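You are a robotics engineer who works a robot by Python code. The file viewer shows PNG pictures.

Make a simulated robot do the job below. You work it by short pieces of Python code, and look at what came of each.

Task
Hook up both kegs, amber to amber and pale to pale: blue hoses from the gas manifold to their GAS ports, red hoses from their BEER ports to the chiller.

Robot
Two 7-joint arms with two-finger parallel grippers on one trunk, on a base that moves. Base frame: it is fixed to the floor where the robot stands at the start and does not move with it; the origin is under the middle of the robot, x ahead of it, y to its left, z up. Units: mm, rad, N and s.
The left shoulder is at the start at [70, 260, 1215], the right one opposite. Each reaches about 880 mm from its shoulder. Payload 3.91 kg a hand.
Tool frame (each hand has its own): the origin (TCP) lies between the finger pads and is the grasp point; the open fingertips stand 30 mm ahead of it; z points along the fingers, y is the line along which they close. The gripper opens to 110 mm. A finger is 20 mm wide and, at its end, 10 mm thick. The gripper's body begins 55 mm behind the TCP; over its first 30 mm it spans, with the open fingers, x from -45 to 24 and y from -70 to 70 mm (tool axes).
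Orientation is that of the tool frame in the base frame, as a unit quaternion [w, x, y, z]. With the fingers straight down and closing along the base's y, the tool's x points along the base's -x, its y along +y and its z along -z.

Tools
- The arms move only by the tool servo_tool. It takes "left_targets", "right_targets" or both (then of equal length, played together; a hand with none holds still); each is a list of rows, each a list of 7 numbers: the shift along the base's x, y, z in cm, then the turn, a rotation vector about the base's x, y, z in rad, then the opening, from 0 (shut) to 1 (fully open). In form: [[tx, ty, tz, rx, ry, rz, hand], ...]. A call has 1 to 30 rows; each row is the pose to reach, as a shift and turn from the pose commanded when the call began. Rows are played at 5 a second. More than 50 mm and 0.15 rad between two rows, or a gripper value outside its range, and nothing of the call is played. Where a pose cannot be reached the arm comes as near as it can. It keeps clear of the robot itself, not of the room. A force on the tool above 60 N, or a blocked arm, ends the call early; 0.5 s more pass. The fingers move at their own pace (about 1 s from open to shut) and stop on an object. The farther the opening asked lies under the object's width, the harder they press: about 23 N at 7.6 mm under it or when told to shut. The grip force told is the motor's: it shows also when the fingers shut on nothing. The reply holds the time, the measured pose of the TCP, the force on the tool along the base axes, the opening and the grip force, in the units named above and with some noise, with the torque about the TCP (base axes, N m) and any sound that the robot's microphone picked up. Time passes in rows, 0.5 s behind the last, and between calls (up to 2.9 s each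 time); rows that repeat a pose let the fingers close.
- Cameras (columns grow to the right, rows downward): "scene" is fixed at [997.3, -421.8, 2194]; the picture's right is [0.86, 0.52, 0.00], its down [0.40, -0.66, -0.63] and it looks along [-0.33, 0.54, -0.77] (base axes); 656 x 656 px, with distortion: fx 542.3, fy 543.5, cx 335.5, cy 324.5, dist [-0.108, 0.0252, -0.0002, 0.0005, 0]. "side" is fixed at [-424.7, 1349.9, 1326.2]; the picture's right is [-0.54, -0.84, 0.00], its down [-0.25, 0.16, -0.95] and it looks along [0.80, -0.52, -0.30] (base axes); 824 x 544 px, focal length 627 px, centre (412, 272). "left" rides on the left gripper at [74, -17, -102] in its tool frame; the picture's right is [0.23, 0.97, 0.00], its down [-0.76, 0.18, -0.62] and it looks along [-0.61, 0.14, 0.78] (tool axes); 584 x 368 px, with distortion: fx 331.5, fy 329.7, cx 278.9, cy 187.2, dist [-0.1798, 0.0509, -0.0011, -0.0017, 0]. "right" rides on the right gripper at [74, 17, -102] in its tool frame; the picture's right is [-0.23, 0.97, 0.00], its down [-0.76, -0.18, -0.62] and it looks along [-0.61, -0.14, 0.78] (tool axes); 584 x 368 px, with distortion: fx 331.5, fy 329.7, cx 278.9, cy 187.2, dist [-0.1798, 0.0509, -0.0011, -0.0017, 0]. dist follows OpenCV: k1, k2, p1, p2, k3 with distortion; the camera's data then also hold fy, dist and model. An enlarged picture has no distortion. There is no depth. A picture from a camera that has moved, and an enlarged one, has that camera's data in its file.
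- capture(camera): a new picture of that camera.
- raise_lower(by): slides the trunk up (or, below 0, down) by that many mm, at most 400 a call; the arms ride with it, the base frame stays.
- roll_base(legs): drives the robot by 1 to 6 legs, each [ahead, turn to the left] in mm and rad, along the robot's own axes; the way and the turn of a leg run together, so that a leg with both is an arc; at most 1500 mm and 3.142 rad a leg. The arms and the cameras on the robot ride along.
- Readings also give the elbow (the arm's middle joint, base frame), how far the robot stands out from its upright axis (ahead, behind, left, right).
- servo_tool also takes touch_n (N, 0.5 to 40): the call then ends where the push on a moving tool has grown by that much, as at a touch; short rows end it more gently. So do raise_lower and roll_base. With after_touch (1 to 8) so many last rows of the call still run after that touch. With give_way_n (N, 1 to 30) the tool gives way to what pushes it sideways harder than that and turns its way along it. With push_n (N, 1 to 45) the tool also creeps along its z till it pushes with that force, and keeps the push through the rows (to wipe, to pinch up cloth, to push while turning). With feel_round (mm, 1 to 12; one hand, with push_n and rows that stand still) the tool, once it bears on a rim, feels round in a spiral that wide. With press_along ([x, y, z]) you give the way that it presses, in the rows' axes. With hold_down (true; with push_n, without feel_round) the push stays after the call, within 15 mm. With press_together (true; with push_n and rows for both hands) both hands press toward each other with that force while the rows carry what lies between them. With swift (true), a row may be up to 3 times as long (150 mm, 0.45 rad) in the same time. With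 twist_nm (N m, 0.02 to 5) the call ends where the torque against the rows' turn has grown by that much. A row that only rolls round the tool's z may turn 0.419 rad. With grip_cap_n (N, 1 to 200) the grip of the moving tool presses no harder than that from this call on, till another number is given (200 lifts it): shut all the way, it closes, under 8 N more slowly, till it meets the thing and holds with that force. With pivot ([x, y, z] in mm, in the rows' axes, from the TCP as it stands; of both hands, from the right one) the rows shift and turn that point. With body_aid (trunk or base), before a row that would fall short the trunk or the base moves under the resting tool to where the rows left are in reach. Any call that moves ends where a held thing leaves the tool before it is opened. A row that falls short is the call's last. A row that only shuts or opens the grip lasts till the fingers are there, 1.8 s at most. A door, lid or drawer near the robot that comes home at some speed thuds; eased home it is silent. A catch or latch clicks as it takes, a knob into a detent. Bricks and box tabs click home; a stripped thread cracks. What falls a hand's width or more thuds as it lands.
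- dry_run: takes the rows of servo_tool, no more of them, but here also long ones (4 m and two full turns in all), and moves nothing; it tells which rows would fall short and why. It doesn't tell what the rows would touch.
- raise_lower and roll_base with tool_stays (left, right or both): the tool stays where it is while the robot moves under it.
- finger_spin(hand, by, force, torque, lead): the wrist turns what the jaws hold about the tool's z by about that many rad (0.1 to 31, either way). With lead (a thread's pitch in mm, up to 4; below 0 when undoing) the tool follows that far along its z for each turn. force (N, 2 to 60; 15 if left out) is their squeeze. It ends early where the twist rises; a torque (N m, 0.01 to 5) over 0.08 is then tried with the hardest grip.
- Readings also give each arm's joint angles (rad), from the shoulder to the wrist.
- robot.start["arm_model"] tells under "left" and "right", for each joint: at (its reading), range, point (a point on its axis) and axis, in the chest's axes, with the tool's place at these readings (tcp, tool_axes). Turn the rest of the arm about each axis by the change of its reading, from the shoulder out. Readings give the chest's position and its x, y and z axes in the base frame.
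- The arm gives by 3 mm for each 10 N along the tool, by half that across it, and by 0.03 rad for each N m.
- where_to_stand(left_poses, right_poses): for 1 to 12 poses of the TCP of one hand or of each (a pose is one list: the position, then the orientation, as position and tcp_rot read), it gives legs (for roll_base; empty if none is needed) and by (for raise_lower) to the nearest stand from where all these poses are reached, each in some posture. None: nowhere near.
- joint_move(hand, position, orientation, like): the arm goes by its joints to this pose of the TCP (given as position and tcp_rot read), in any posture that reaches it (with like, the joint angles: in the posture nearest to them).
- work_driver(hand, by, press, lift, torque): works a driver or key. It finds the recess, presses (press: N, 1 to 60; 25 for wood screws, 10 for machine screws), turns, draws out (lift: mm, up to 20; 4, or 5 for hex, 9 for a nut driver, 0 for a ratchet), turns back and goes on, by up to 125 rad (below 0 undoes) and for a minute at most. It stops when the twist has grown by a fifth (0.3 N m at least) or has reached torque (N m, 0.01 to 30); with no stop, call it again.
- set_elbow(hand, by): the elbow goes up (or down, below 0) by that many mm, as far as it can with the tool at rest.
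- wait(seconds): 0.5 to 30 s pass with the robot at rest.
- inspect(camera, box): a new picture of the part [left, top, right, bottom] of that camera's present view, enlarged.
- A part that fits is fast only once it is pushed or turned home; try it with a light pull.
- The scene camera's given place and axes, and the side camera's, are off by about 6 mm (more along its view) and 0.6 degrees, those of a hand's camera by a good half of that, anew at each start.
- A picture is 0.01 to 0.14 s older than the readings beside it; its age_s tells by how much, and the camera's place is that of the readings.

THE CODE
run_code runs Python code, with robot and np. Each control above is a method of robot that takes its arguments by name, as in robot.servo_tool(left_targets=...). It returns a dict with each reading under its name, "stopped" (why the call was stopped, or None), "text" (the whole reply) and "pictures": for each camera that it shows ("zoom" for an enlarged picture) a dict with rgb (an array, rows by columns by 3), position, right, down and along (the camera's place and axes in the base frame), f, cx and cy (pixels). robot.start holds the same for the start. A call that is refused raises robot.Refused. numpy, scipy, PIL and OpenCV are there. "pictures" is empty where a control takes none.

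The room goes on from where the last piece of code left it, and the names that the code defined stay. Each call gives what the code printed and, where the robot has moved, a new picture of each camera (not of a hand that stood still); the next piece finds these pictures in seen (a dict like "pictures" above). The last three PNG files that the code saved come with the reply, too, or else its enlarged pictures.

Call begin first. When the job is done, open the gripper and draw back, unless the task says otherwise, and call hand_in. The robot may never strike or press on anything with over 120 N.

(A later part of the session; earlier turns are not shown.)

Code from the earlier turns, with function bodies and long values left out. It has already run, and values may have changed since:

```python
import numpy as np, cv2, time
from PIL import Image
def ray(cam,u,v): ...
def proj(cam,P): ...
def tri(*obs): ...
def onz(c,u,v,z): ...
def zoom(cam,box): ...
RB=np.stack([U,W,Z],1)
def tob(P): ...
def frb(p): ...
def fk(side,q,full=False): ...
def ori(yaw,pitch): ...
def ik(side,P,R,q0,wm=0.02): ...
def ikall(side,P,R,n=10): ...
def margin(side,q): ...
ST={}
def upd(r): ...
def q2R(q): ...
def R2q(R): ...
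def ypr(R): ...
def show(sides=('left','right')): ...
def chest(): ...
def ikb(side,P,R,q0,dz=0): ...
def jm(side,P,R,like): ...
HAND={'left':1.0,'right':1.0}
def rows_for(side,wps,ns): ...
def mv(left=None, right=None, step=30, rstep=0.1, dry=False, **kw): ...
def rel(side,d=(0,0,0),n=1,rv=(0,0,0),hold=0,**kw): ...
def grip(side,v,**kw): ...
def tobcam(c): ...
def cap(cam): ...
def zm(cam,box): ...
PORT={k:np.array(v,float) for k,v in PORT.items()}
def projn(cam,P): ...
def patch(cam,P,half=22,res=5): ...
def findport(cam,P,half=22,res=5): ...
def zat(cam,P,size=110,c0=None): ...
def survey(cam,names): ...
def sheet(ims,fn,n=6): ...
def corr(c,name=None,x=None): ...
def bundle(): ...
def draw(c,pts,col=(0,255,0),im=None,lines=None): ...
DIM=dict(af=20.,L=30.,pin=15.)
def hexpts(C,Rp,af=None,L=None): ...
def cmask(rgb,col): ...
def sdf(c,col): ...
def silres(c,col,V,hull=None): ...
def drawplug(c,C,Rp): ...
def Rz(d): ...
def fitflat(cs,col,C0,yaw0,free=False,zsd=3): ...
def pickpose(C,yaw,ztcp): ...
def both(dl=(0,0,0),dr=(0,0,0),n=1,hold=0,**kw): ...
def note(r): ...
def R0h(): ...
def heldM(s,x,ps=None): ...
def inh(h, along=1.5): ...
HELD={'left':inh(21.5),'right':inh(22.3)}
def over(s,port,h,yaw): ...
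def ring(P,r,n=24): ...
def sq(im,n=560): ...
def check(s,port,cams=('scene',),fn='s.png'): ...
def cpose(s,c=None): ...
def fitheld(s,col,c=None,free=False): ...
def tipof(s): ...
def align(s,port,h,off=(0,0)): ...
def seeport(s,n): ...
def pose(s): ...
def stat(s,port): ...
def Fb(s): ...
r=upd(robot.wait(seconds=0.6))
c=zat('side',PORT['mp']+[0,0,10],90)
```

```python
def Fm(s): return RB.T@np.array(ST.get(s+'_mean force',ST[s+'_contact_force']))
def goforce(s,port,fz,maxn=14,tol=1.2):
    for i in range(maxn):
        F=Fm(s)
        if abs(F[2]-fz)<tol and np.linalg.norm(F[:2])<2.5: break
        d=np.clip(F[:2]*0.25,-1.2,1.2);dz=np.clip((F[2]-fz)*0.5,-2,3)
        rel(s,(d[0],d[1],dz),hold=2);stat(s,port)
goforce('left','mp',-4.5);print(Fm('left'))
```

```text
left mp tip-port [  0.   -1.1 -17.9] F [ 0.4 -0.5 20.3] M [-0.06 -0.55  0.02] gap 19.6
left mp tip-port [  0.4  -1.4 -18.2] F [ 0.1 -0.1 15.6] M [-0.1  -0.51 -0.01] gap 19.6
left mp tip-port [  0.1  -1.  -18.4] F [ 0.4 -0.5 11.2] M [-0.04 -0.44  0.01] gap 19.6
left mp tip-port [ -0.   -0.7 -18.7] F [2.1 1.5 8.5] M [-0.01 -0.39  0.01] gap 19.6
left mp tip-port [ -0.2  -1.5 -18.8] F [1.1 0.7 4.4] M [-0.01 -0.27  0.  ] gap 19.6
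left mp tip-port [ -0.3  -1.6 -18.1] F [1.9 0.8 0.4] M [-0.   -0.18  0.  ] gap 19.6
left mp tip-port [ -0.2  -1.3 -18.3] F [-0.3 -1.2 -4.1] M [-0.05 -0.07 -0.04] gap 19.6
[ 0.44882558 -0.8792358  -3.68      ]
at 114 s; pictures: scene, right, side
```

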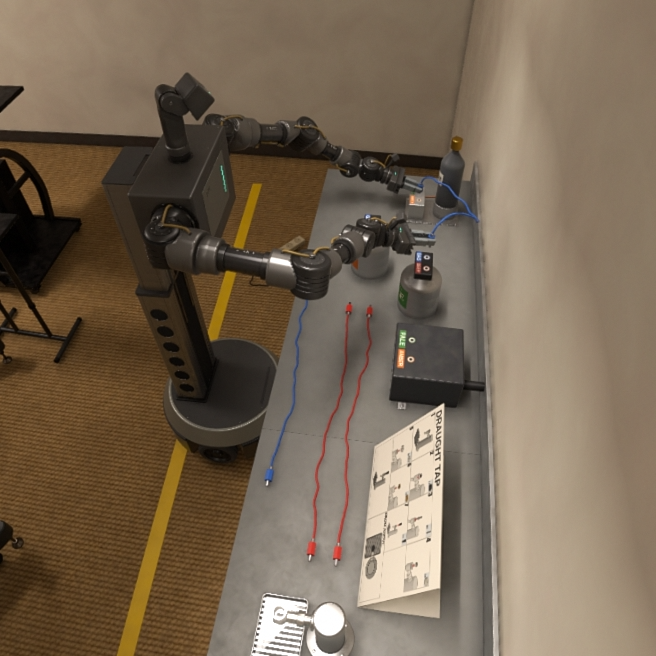

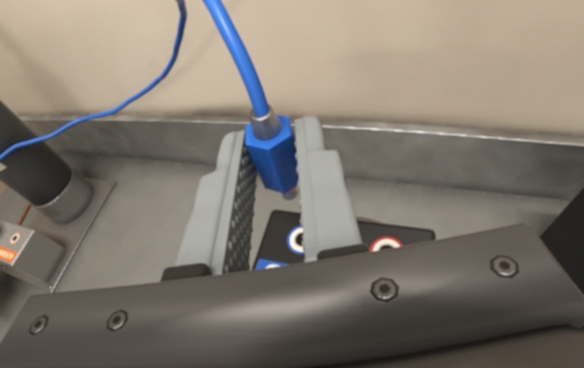

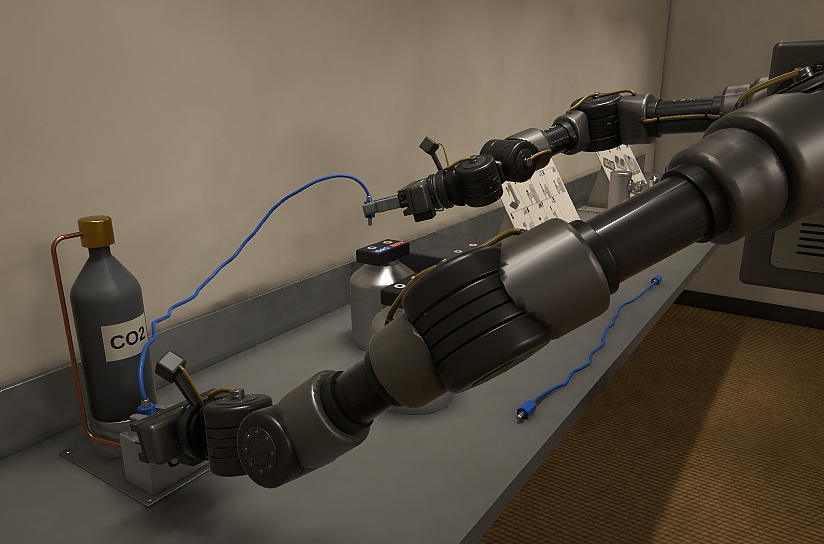

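```python
def release(s,back=90,up=15):
    HAND[s]=0.33;rel(s,hold=3)
    p,R=pose(s);rel(s,(0,0,3));rel(s,-R[:,2]*back+[0,0,up],n=6);show([s])
rel('left',(0,0,-2),hold=1);release('left')
def truetip(s,port,ref):
    c=zat(s,PORT[ref],80);Q,sc,im=findport(corr(c),PORT[ref],half=14,res=10)
    C_,R_=heldM(s,HELD[s],cpose(s,c));t=C_+R_[:,0]*(DIM['L']/2+DIM['pin'])-PORT[port]-(Q-PORT[ref])
    print('true tip',t.round(1),'seen off',(Q-PORT[ref]).round(1),round(sc,2));return t,sc
mv(right=over('right','pg',12,20),step=8);truetip('right','pg','pg');truetip('right','pg','pb');check('right','pg',('side','scene'))
```

```text
left [ 725.4 1015.   957.5] [-4.95 14.99 -0.03] F [ 0.1 -0.9  0.3] gap 36.5 0.1 q [ 1.11  1.17 -1.88  1.32  0.5  -0.06 -1.56] elb [ 299. 1033. 1187.]
base [ 99.9 430.4] 2.4 chest z 1273.5 t 117.9 stopped None
true tip [ 0.3 -0.9 13.5] seen off [-1.6 -1.5  0. ] 0.84
true tip [ 0.1 -0.6 13.5] seen off [-1.4 -1.8  0. ] 0.93
tip-port [-1.3 -2.1 13.1]
at 120 s; pictures: scene, right, left, side
```

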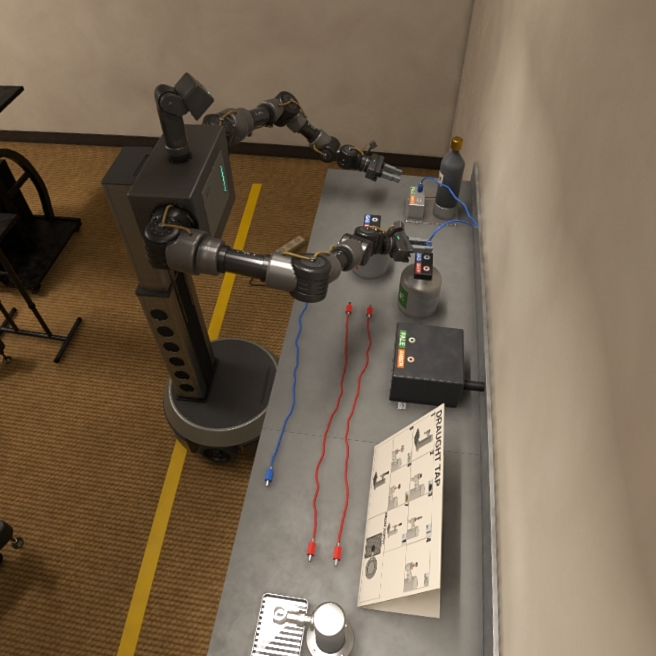

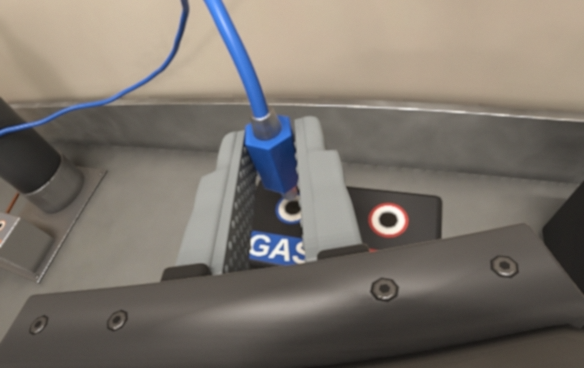

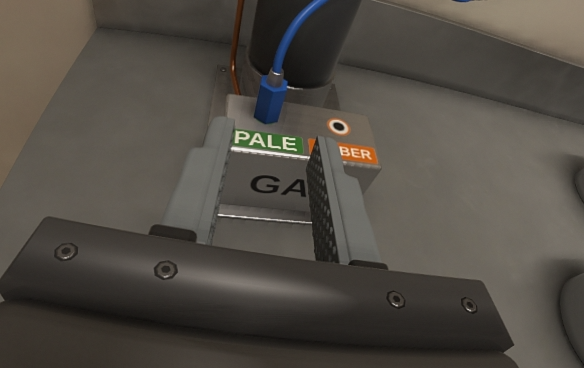

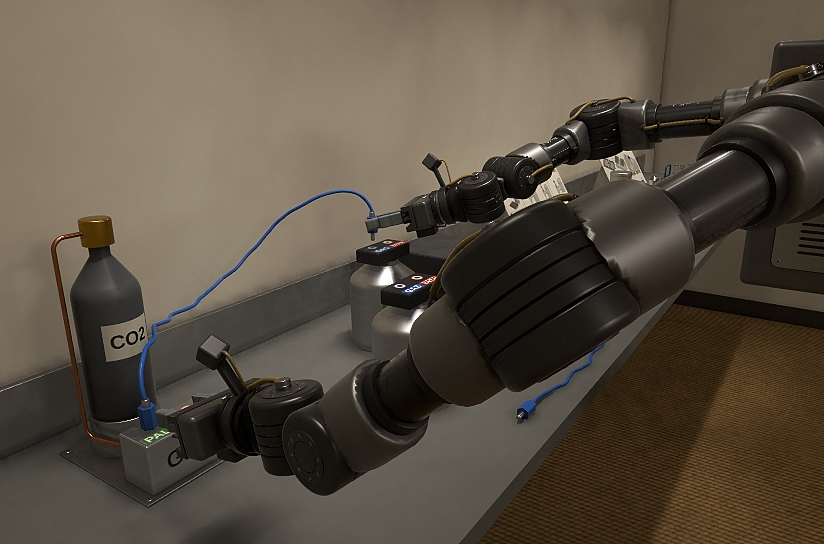

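```python
rel('right',(-.2,.7,-10.5),n=3,hold=1);truetip('right','pg','pb');check('right','pg',('side',),'chk.png')
```

```text
true tip [-0.6 -0.   3.3] seen off [-1.2  0.2  0. ] 0.94
tip-port [-1.5  0.4  3.3]
at 121 s; pictures: scene, right, side, chk.png
```

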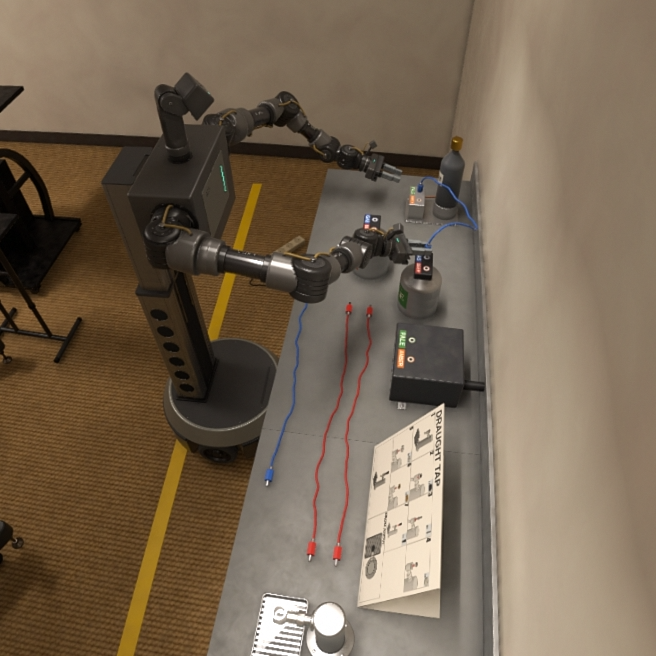

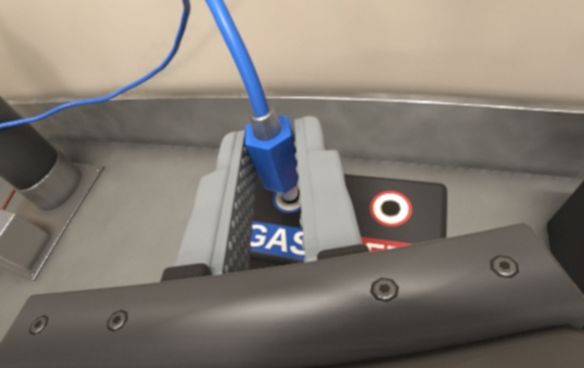

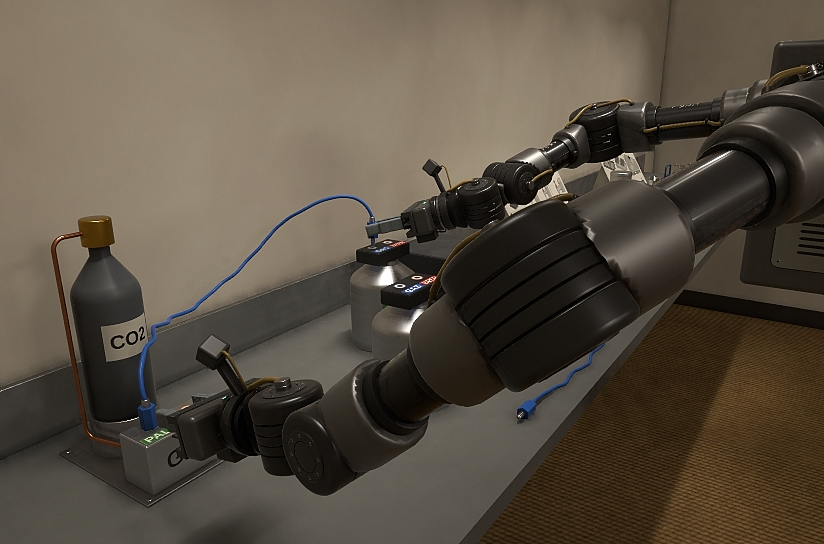

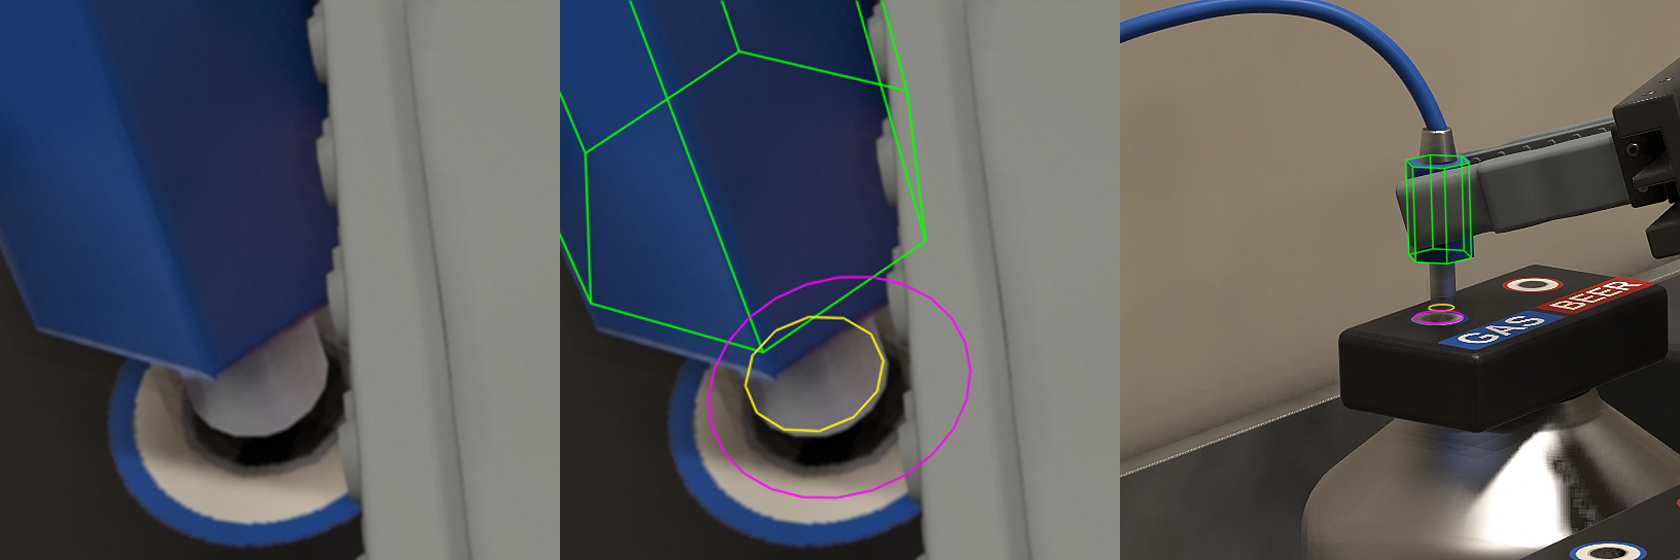

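```python
def insert(s,port,h0,maxn=24,fmax=22.5):
    r=rel(s,(0,0,-(h0+5)),n=int(h0+5),hold=2,touch_n=5);stat(s,port)
    for i in range(maxn):
        F=Fm(s) if not ST['stopped'] else Fb(s);t=tipof(s)-PORT[port]
        if F[2]>7 and t[2]>-3.0: print('on the rim');return False
        if F[2]>fmax or np.linalg.norm(F[:2])>9: print('force limit');return False
        d=np.clip(F[:2]*0.25,-1,1)
        r=rel(s,(d[0],d[1],-1.5),hold=2);stat(s,port)
        if 'snap' in r['text'] or 'click' in r['text']: return True
    return False
rel('right',(.7,.6,0),hold=1)
ok=insert('right','pg',3.3);print(ok);check('right','pg',('side',),'chk.png')
```

```text
right pg tip-port [ 0.3  0.8 -4.6] F [-1.5 -0.2  1.8] M [-0.03 -0.03 -0.02] gap 19.7
right pg tip-port [ 1.1 -0.  -5.3] F [-0.6 -0.9  2.4] M [ 0.   -0.04 -0.02] gap 19.7
right pg tip-port [ 0.1  0.6 -6.4] F [2.  0.3 5. ] M [ 0.04 -0.15 -0.04] gap 19.7
right pg tip-port [ 0.2  0.6 -6.9] F [ 0.1 -1.1  6.4] M [ 0.03 -0.14 -0.02] gap 19.7
right pg tip-port [-0.1  0.4 -9.2] F [-0.3  0.   3.1] M [-0.   -0.05 -0.01] gap 19.7
right pg tip-port [  1.    0.2 -10.5] F [-0.7 -1.2  4.8] M [ 0.01 -0.08 -0.02] gap 19.7
right pg tip-port [  1.    0.2 -10.8] F [-0.7 -1.4  5.7] M [-0.01 -0.06 -0.05] gap 19.7
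right pg tip-port [  0.1   0.4 -11.6] F [ 1.  -0.3  9.2] M [ 0.06 -0.19  0.  ] gap 19.7
right pg tip-port [ -0.2   0.8 -12. ] F [ 1.  -1.1 10.9] M [ 0.05 -0.25  0.02] gap 19.7
right pg tip-port [ -0.2   0.8 -12.5] F [-0.5 -1.  13.7] M [ 0.05 -0.24 -0.03] gap 19.7
right pg tip-port [  0.8   0.3 -12.5] F [-1.1 -0.8 13.8] M [ 0.06 -0.27 -0.01] gap 19.7
right pg tip-port [  0.2   0.7 -12.6] F [-0.8 -0.2 15.7] M [ 0.1  -0.34 -0.04] gap 19.7
>> heard: snap
right pg tip-port [  0.6   0.8 -16.5] F [-0.3  0.  10.9] M [ 0.06 -0.19 -0.03] gap 19.7
True
tip-port [  0.6   0.8 -16.5]
at 132 s; pictures: scene, right, side, chk.png
```

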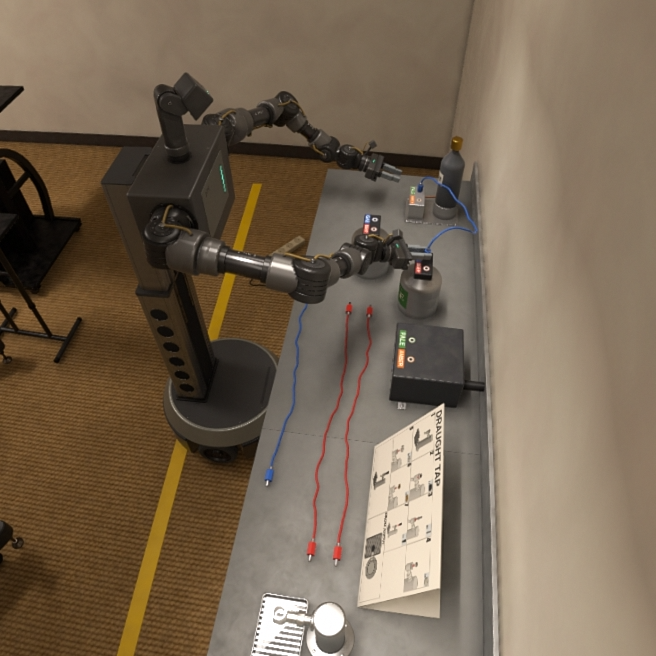

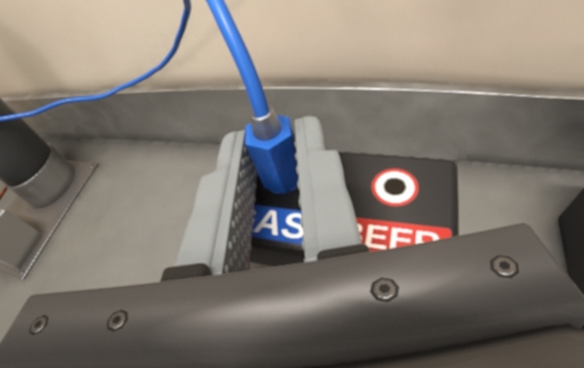

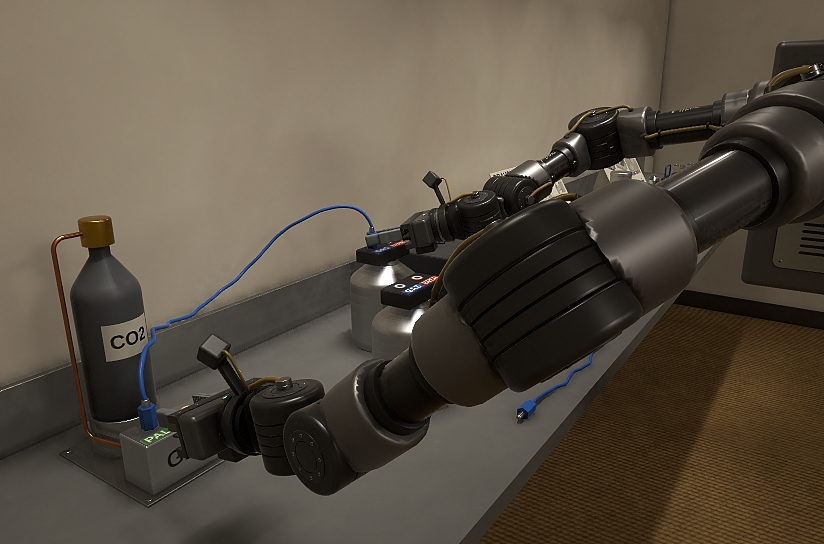

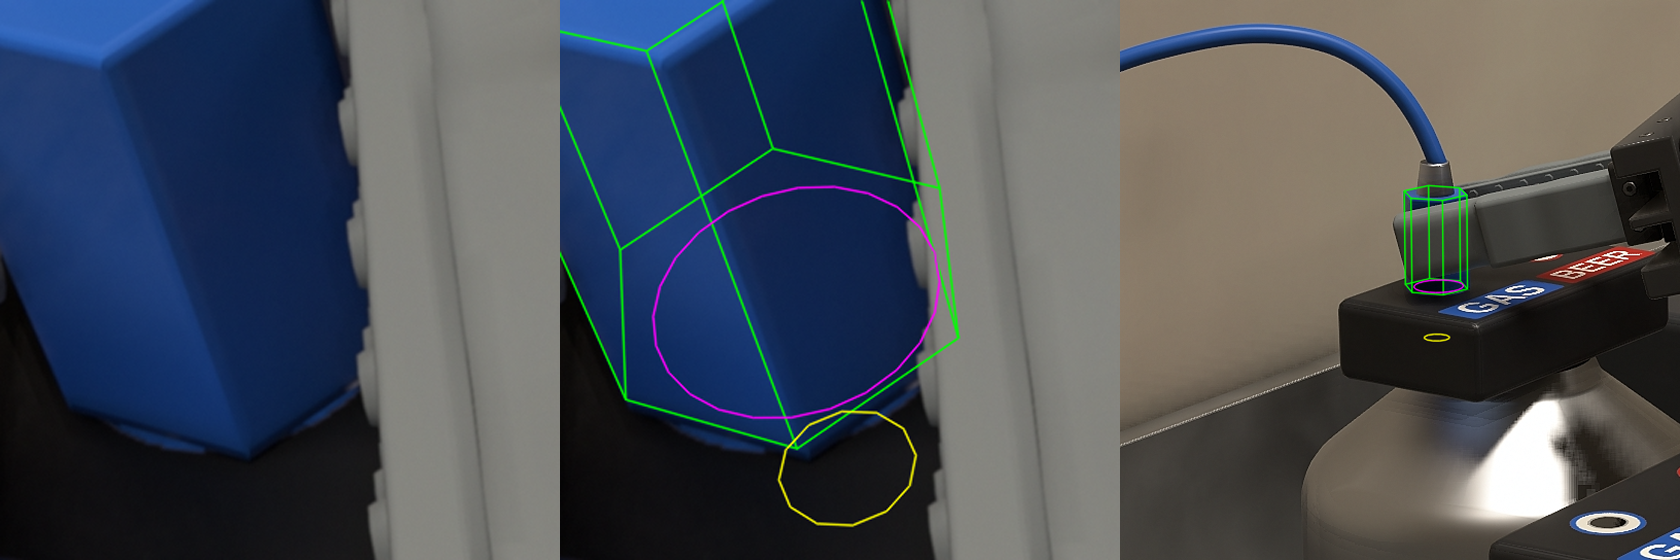

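```python
goforce('right','pg',-4);print(Fm('right'))
rel('right',(0,0,-2),hold=1);release('right',back=100,up=30)
for dz in(0,60):
    print(ikb('right',(487,-190,855),ori(90,105),[1.4,1,-2.1,1.4,-1.1,-0.26,-2.7],dz))
    print(ikb('left',(490,580,855),ori(-90,105),[1.4,0.1,-2.2,1.7,-1.1,-0.2,-1.5],dz))
```

```text
right pg tip-port [  0.7   0.5 -16.7] F [1.6 0.7 6.7] M [ 0.08 -0.2   0.  ] gap 19.7
right pg tip-port [ -0.   -0.  -16.9] F [-1.5  1.4  0.7] M [0.02 0.01 0.04] gap 19.7
right pg tip-port [ -0.1   0.2 -16.9] F [-1.9  1.9 -5.8] M [-0.02  0.13  0.06] gap 19.7
right pg tip-port [ -0.1   0.2 -16.9] F [-2.  -0.2 -4.9] M [-0.04  0.23  0.06] gap 19.7
[-2.12992643  0.66686835 -5.12      ]
right [ 749.6  450.6 1101.1] [20.1  14.98 -0.06] F [-0.1 -0.7 -0.3] gap 36.7 0.1 q [ 1.5   0.34 -1.83  1.84 -0.09 -1.17 -1.31] elb [ 546.   88. 1235.]
base [ 99.9 430.4] 2.4 chest z 1272.6 t 139.7 stopped None
(array([ 1.27682712,  1.356036  , -1.80923659,  1.62360177, -1.12683588,
       -0.33860474, -2.83350883]), np.float64(0.00020816209964983566), array([ 296., -184., 1234.]))
(array([ 1.57684612,  0.0092172 , -2.24501124,  1.90434185, -1.18060281,
       -0.1383705 , -1.31167517]), np.float64(0.00018790151851974282), array([ 537.,  690., 1255.]))
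(array([ 1.12589871,  1.27201203, -1.82633901,  1.49827507, -0.95063209,
       -0.33419338, -2.87287895]), np.float64(0.00020209034308989903), array([ 316., -172., 1265.]))
(array([ 1.40967712,  0.02084133, -2.23897252,  1.74303795, -1.1975332 ,
       -0.23706837, -1.4244963 ]), np.float64(0.00020852263671111576), array([ 529.,  694., 1253.]))
at 140 s; pictures: scene, right, side
```

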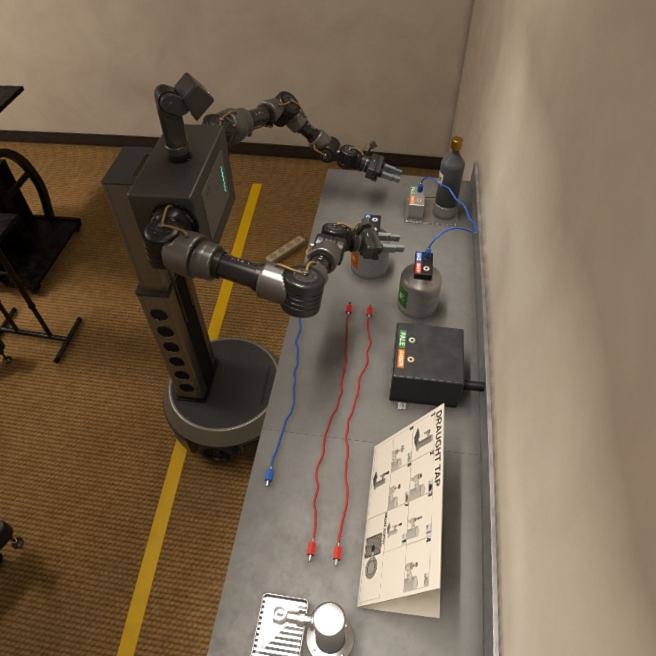

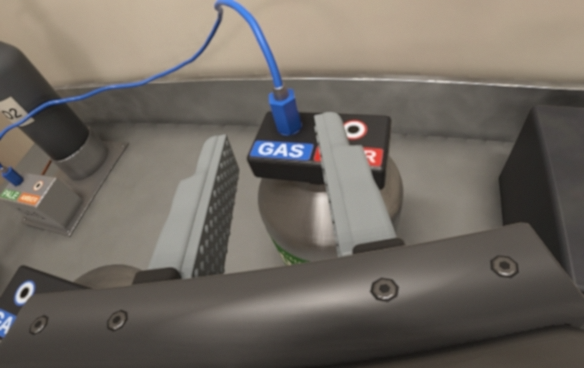

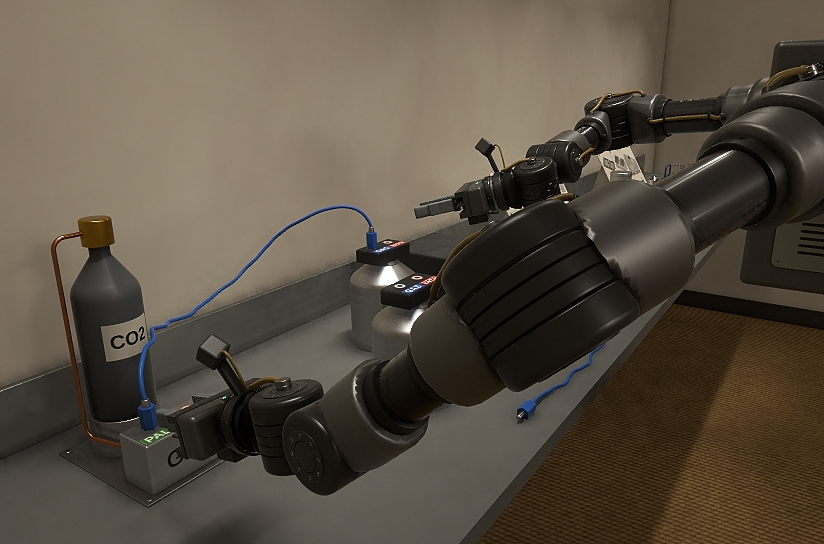

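```python
upd(robot.raise_lower(by=80))
HAND['left']=HAND['right']=0.38
L=[((600,880,1090),ori(-40,50)),((500,680,1050),ori(-85,95)),((490,575,905),ori(-90,105))]
R=[((640,200,1160),ori(45,50)),((520,-100,1050),ori(85,95)),((487,-190,905),ori(90,105))]
print(mv(L,R,step=35,dry=True))
mv(L,R,step=35);show()
```

```text
every row is in reach
left [491.6 572.8 905.1] [-8.9930e+01  1.0471e+02  7.0000e-02] F [-0.3  0.3  0.1] gap 41.7 0.0 q [ 1.47  0.03 -2.18  1.82 -1.25 -0.2  -1.38] elb [ 532.  696. 1290.]
right [ 487.6 -191.8  907.5] [ 90.02 104.96   0.15] F [ 0.9  0.3 -0.4] gap 41.6 0.1 q [ 1.5   1.29 -2.21  1.6  -0.95 -0.28 -2.79] elb [ 322. -178. 1321.]
base [ 99.9 430.4] 2.4 chest z 1348.3 t 147.7 stopped None
at 148 s; pictures: scene, right, left, side
```

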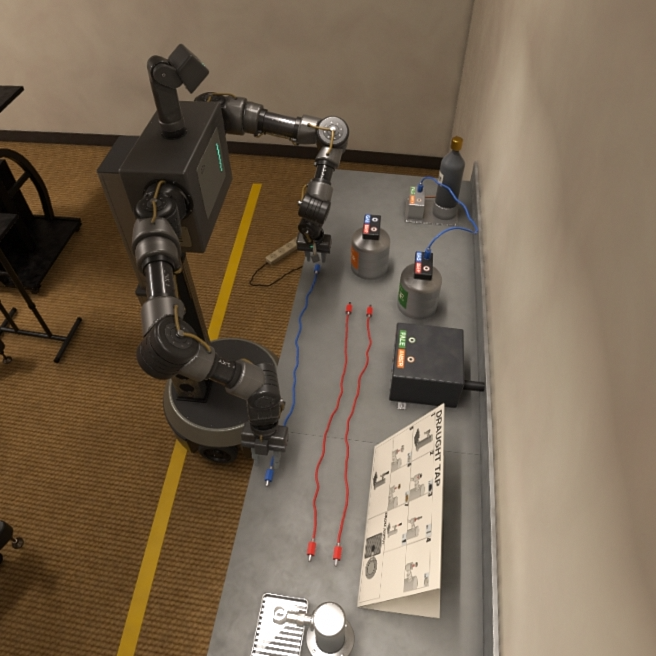

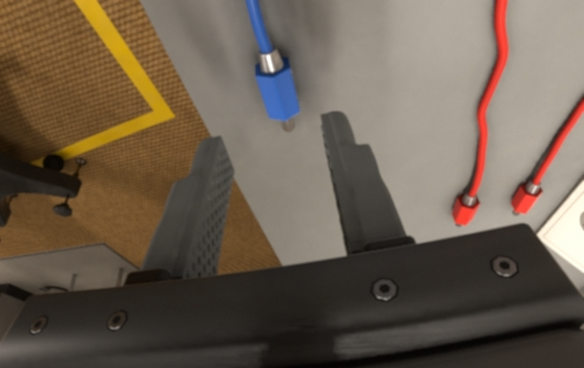

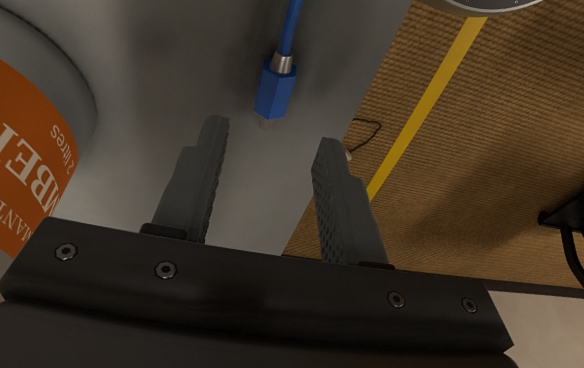

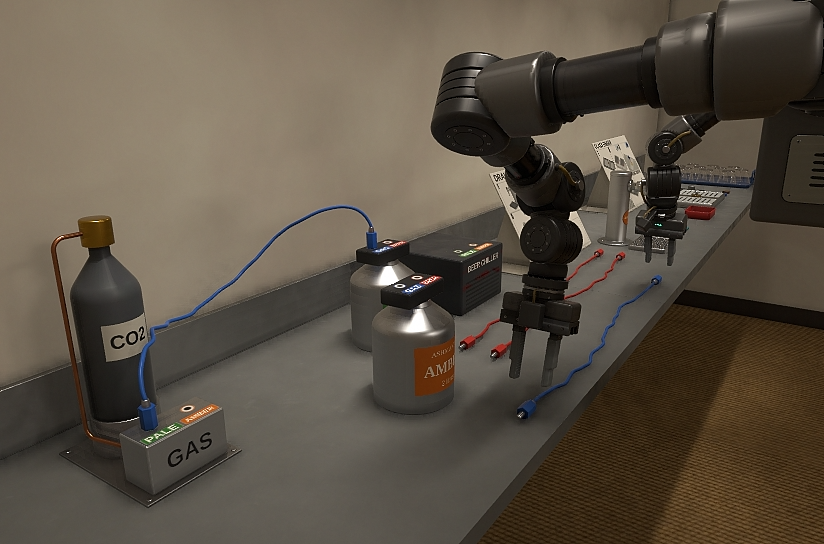

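```python
def locate(s,col,C0,yaw0):
    c=zat(s,C0,110);C_,R_,y_=fitflat([c],col,(C0[0],C0[1],830.3),yaw0,False,0.3);return C_,y_,drawplug(c,C_,R_)
def px2(s,u,v):
    c=cap(s);c['name']=s;return onz(corr(c),u,v,832)
def prepick(col,cl,cr):
    a=locate('left',col,cl,90);b=locate('right',col,cr,-90)
    mv(pickpose(a[0],a[1],868),pickpose(b[0],b[1],868),step=15)
    a2=locate('left',col,a[0],a[1]);b2=locate('right',col,b[0],b[1]);show()
    sheet([a[2],b[2],a2[2],b2[2]],'pick.png',2)
    return ((a[0]+a2[0])/2,a2[1]),((b[0]+b2[0])/2,b2[1])
pa,pb_=prepick('b',px2('left',275,92),px2('right',278,92))
```

```text
C [493.6 582.9 830.3] yaw 88.7 af,L [17.6 30. ] pitch,roll [-1.8 -2.3] med 0.1
C [ 491.3 -203.5  836. ] yaw -90.7 af,L [17.6 30. ] pitch,roll [4.6 0. ] med 0.05
C [491.4 581.9 830.3] yaw 89.1 af,L [17.6 30. ] pitch,roll [-0.4 -1.5] med 0.09
C [ 490.4 -206.6  830.3] yaw -89.3 af,L [17.6 30. ] pitch,roll [-3.6  1. ] med 0.14
left [490.6 576.7 868.8] [-90.85 105.11   0.18] F [-0.2 -0.  -1. ] gap 41.7 0.1 q [ 1.4   0.02 -2.22  1.72 -1.22 -0.24 -1.45] elb [ 527.  692. 1263.]
right [ 491.2 -197.1  867.8] [ 89.53 104.94   0.2 ] F [-0.  -0.1 -0.1] gap 41.6 0.1 q [ 1.38  1.22 -2.22  1.48 -0.82 -0.25 -2.79] elb [ 338. -164. 1300.]
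base [ 99.9 430.4] 2.4 chest z 1348.3 t 149.4 stopped None
at 149 s; pictures: scene, right, left, side, pick.png
```

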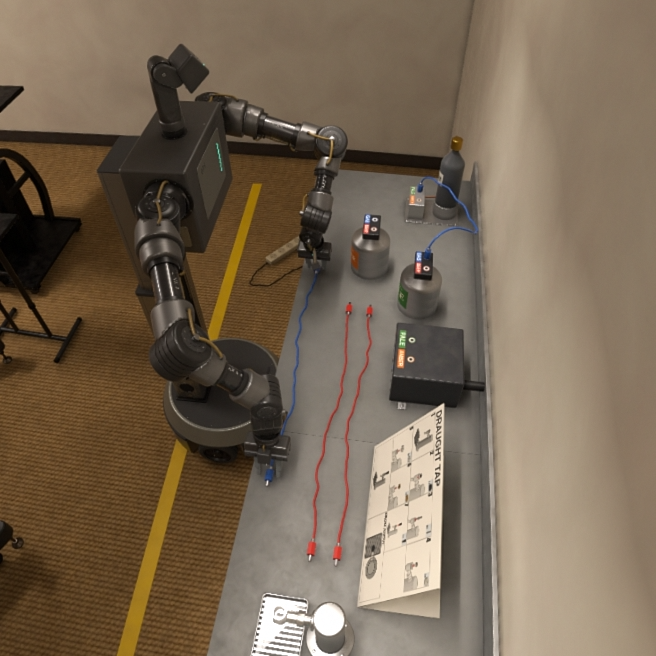

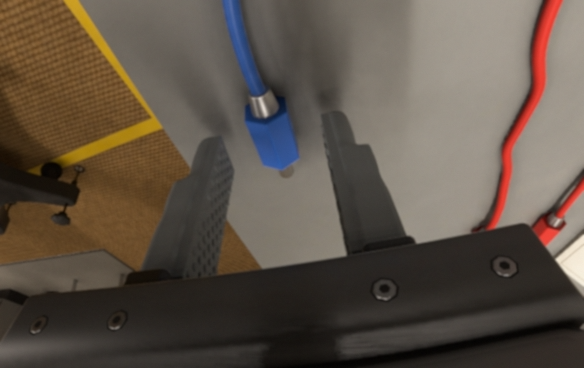

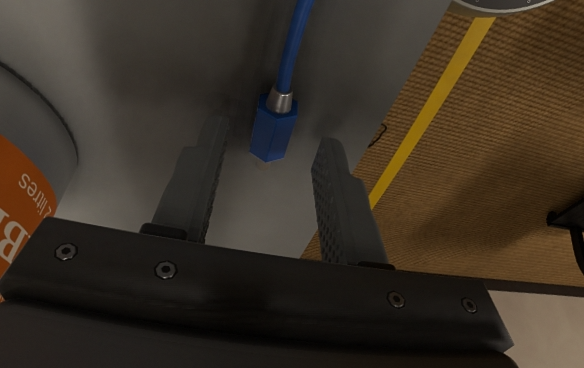

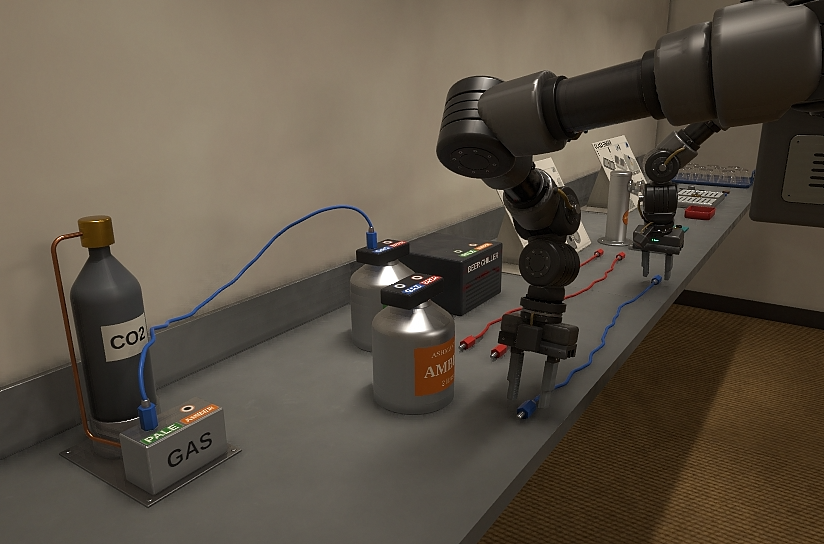

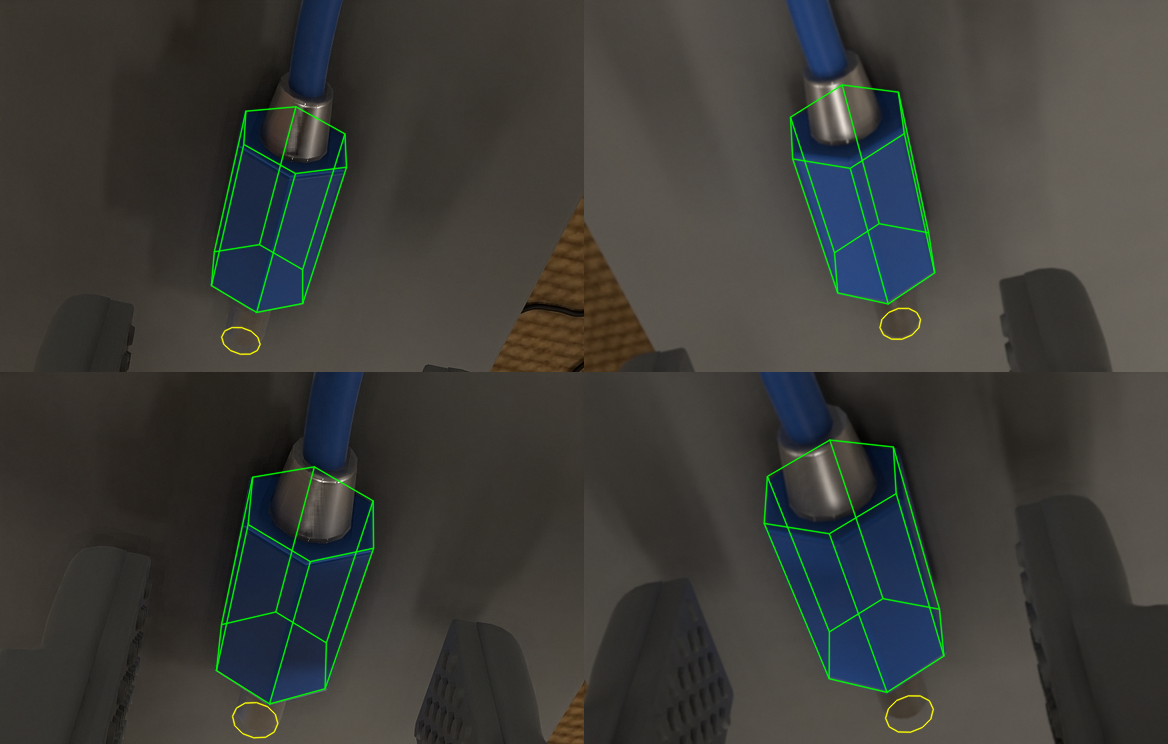

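```python
def pick(col,a,b):
    mv(pickpose(a[0],a[1],860),pickpose(b[0],b[1],860),step=8)
    for s in('left','right'):
        rel(s,(0,0,-12),n=10,touch_n=3)
    show();both((0,0,.6),(0,0,.6))
    HAND['left']=HAND['right']=0.22;both(hold=2)
    HAND['left']=HAND['right']=0.0;both(hold=4);show()
    both((0,-8,40),(0,8,40),n=4,hold=1);show();ims=[]
    for s in HAND:
        HELD[s]=inh(21.8);x,im=fitheld(s,col);ims.append(im);HELD[s+'fit']=x
    sheet(ims,'pick.png',2)
pb_=(np.array([490.8,-206.3,830.3]),-90)
pick('b',pa,pb_)
```

```text
>> stopped in row 9 (left hand): the force on the tool changed by as much as was asked; the commanded pose now lies on the row's line, as far along as the tool got
>> stopped in row 10 (right hand): the force on the tool changed by as much as was asked; the commanded pose now lies on the row's line, as far along as the tool got
left [492.  575.8 852.2] [-91.32 105.37  -0.32] F [-0.3 -0.2  0.6] gap 41.7 0.6 q [ 1.36  0.01 -2.24  1.67 -1.19 -0.26 -1.48] elb [ 521.  685. 1253.]
right [ 490.6 -198.4  851.2] [ 89.54 105.    -0.15] F [ 0.3 -0.1  0.2] gap 41.6 0.1 q [ 1.33  1.18 -2.22  1.44 -0.78 -0.23 -2.8 ] elb [ 347. -159. 1293.]
base [ 99.9 430.4] 2.4 chest z 1348.2 t 154.9 stopped stopped in row 10 (right hand): the force on the tool changed by as much as was asked; the commanded pose now lies on the row's line, as far along as the tool got
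left [492.8 575.9 853.1] [-91.34 105.41  -0.34] F [0.1 0.2 0.1] gap 20.0 23.4 q [ 1.36  0.01 -2.24  1.68 -1.2  -0.26 -1.48] elb [ 524.  687. 1253.]
right [ 489.8 -197.4  852.7] [ 89.53 104.97  -0.38] F [-1.2 -0.9  1.5] gap 19.8 22.6 q [ 1.33  1.19 -2.22  1.44 -0.79 -0.23 -2.79] elb [ 343. -162. 1290.]
base [ 99.9 430.4] 2.4 chest z 1348.3 t 158.2 stopped None
left [490.6 567.  891.6] [-91.31 105.41  -0.27] F [-0.9  0.  -0.9] gap 20.0 22.9 q [ 1.44  0.   -2.19  1.77 -1.26 -0.22 -1.41] elb [ 532.  686. 1279.]
right [ 490.  -190.2  893. ] [ 89.51 104.97  -0.33] F [-0.3 -0.2 -0.1] gap 19.8 22.2 q [ 1.44  1.25 -2.19  1.56 -0.92 -0.27 -2.78] elb [ 328. -171. 1312.]
base [ 99.9 430.4] 2.4 chest z 1350.4 t 159.4 stopped None
left held [-0.5 -0.2 22.5 -0.4  2.3  0.1] depth 21.6 med 0.1
right held [-1.1 -0.2 22.2  0.   2.6 -3.4] depth 21.1 med 0.25
at 159 s; pictures: scene, right, left, side, pick.png
```

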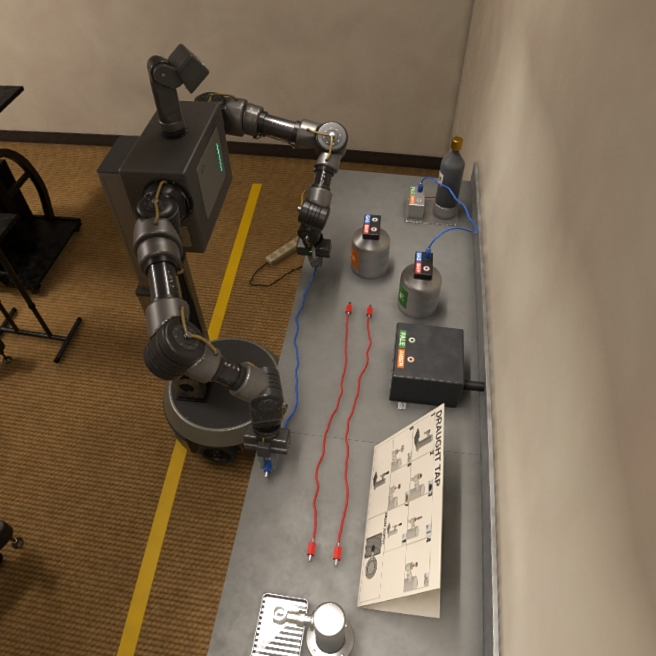

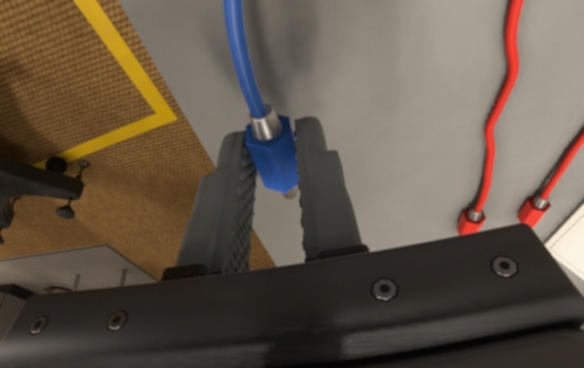

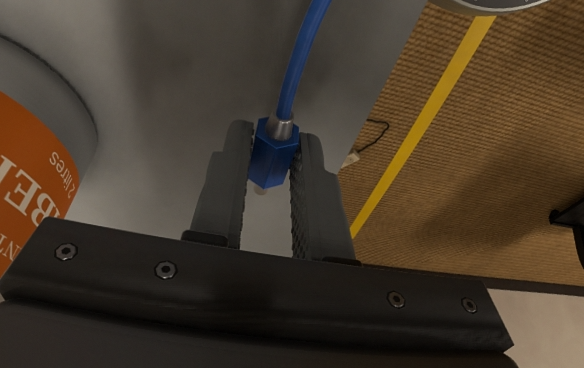

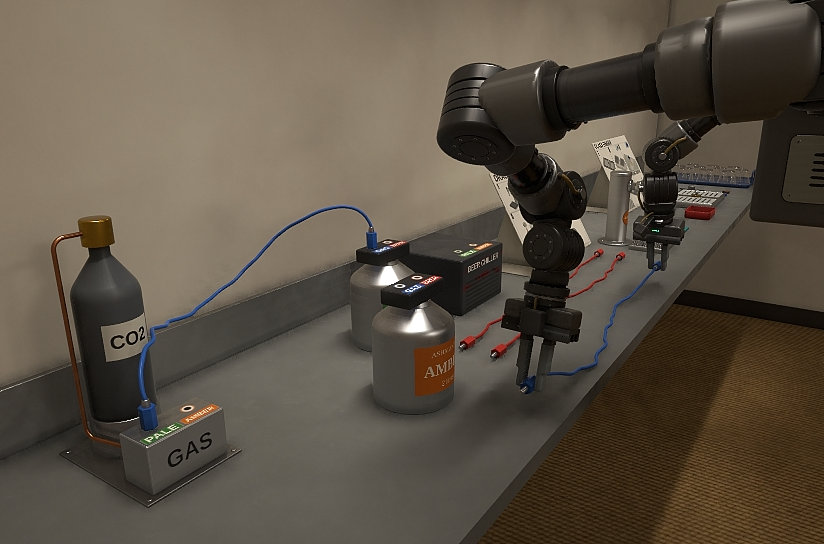

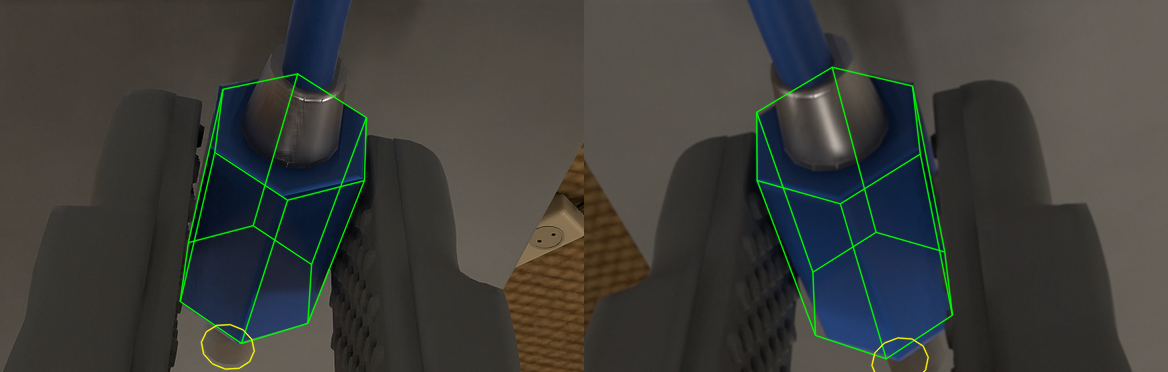

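```python
HELD['left']=inh(21.8,0.6);HELD['right']=inh(21.8,1.5)
L=[((505,600,1070),ori(-87,98)),((550,770,1230),ori(-60,60))]
R=[((510,-90,1070),ori(87,98)),((560,140,1230),ori(60,60))]
print(mv(L,R,step=22,rstep=0.07,dry=True))
mv(L,R,step=22,rstep=0.07);show()
L=[((630,900,1250),ori(-35,35)),((730,950,1230),ori(-10,15))]
R=[((620,350,1260),ori(45,35)),((640,560,1260),ori(40,15))]
print(mv(L,R,step=20,rstep=0.07,dry=True))
mv(L,R,step=20,rstep=0.07);show()
```

```text
every row is in reach
left [ 550.8  771.1 1229.9] [-6.011e+01  5.991e+01 -3.000e-02] F [ 0.2 -1.2 -0.2] gap 20.0 23.2 q [ 2.11  1.17 -1.84  2.14 -1.1   0.33 -1.56] elb [ 297. 1038. 1432.]
right [ 560.1  139.2 1228.8] [59.98 60.33 -0.13] F [ 0.5 -0.3 -0.5] gap 19.8 22.9 q [ 2.11  1.18 -1.82  2.24 -1.11  0.26 -1.39] elb [ 345. -156. 1432.]
base [ 99.9 430.4] 2.4 chest z 1348.5 t 164.7 stopped None
every row is in reach
left [ 730.8  948.9 1230.3] [-9.74 14.99 -0.07] F [-0.4 -0.8 -0.1] gap 20.0 23.2 q [ 1.66  1.34 -1.9   1.75 -0.03 -0.19 -1.54] elb [ 258. 1062. 1354.]
right [ 642.1  560.1 1258.8] [39.82 14.71  0.25] F [ 0.2  0.7 -1.1] gap 19.8 23.3 q [ 1.73  0.16 -1.76  2.02 -0.52 -1.08 -0.88] elb [ 553.  162. 1403.]
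base [ 99.9 430.4] 2.4 chest z 1352.4 t 170.1 stopped None
at 170 s; pictures: scene, right, left, side
```

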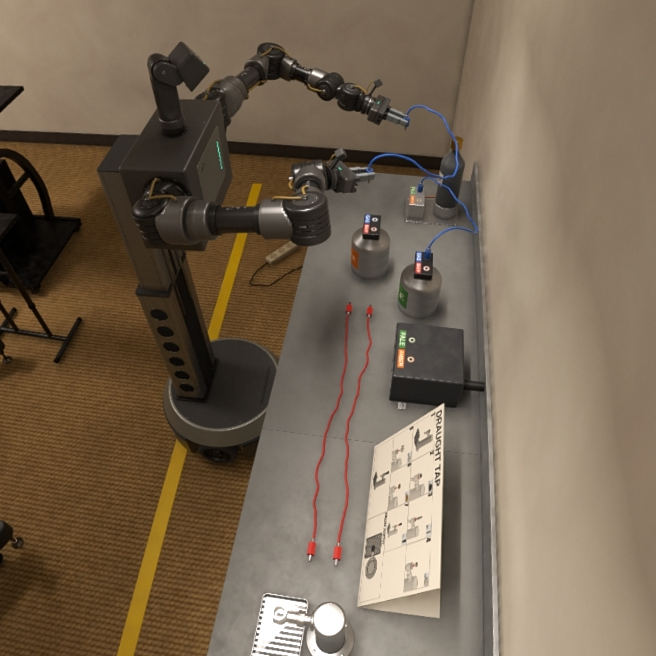

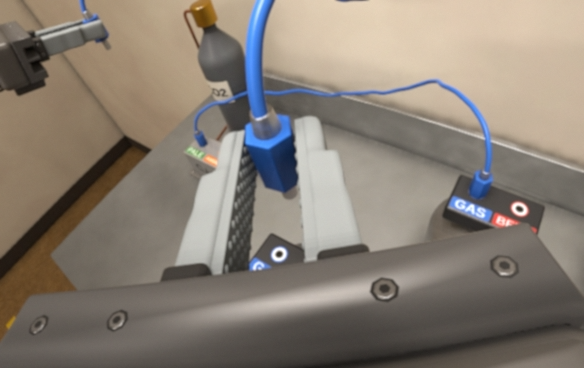

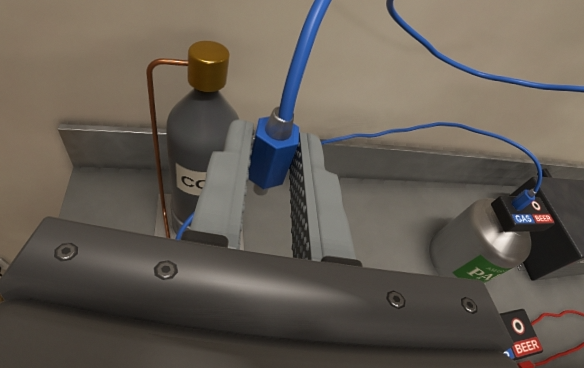

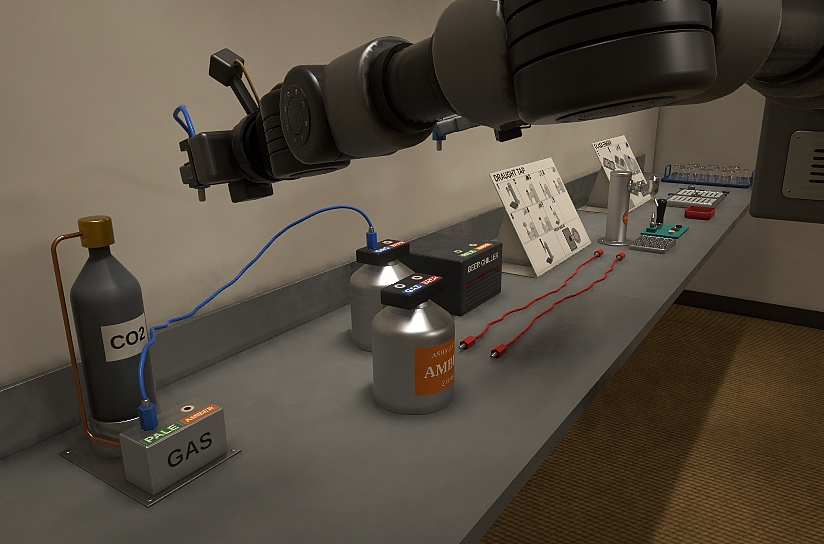

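```python
upd(robot.raise_lower(by=-80))
L=[((760,940,1010),ori(-5,15)),over('left','ma',13,-5)]
R=[((650,600,1150),ori(40,15)),over('right','ag',50,40)]
print(mv(L,R,step=12,dry=True))
mv(L,R,step=12);rel('left',hold=1);show();truetip('left','ma','ma');check('left','ma',('right',),'chk.png')
```

```text
every row is in reach
left [813.2 948.2 943.8] [-5.17 15.47  0.2 ] F [-0.6  0.2  0. ] gap 20.0 22.7 q [ 1.19  0.91 -1.97  1.12  0.45 -0.13 -1.46] elb [ 378.  982. 1169.]
right [ 664.2  640.6 1108.2] [39.75 15.13  0.04] F [0.5 0.6 0. ] gap 19.8 23.2 q [ 1.64 -0.07 -1.96  1.69 -0.17 -1.02 -1.07] elb [ 551.  246. 1285.]
base [ 99.9 430.4] 2.4 chest z 1274.4 t 178.0 stopped None
true tip [ 0.7 -0.6 11.3] seen off [-0.3  0.2  0. ] 0.72
tip-port [-0.3 -1.1 11.3]
at 178 s; pictures: scene, right, left, side, chk.png
```

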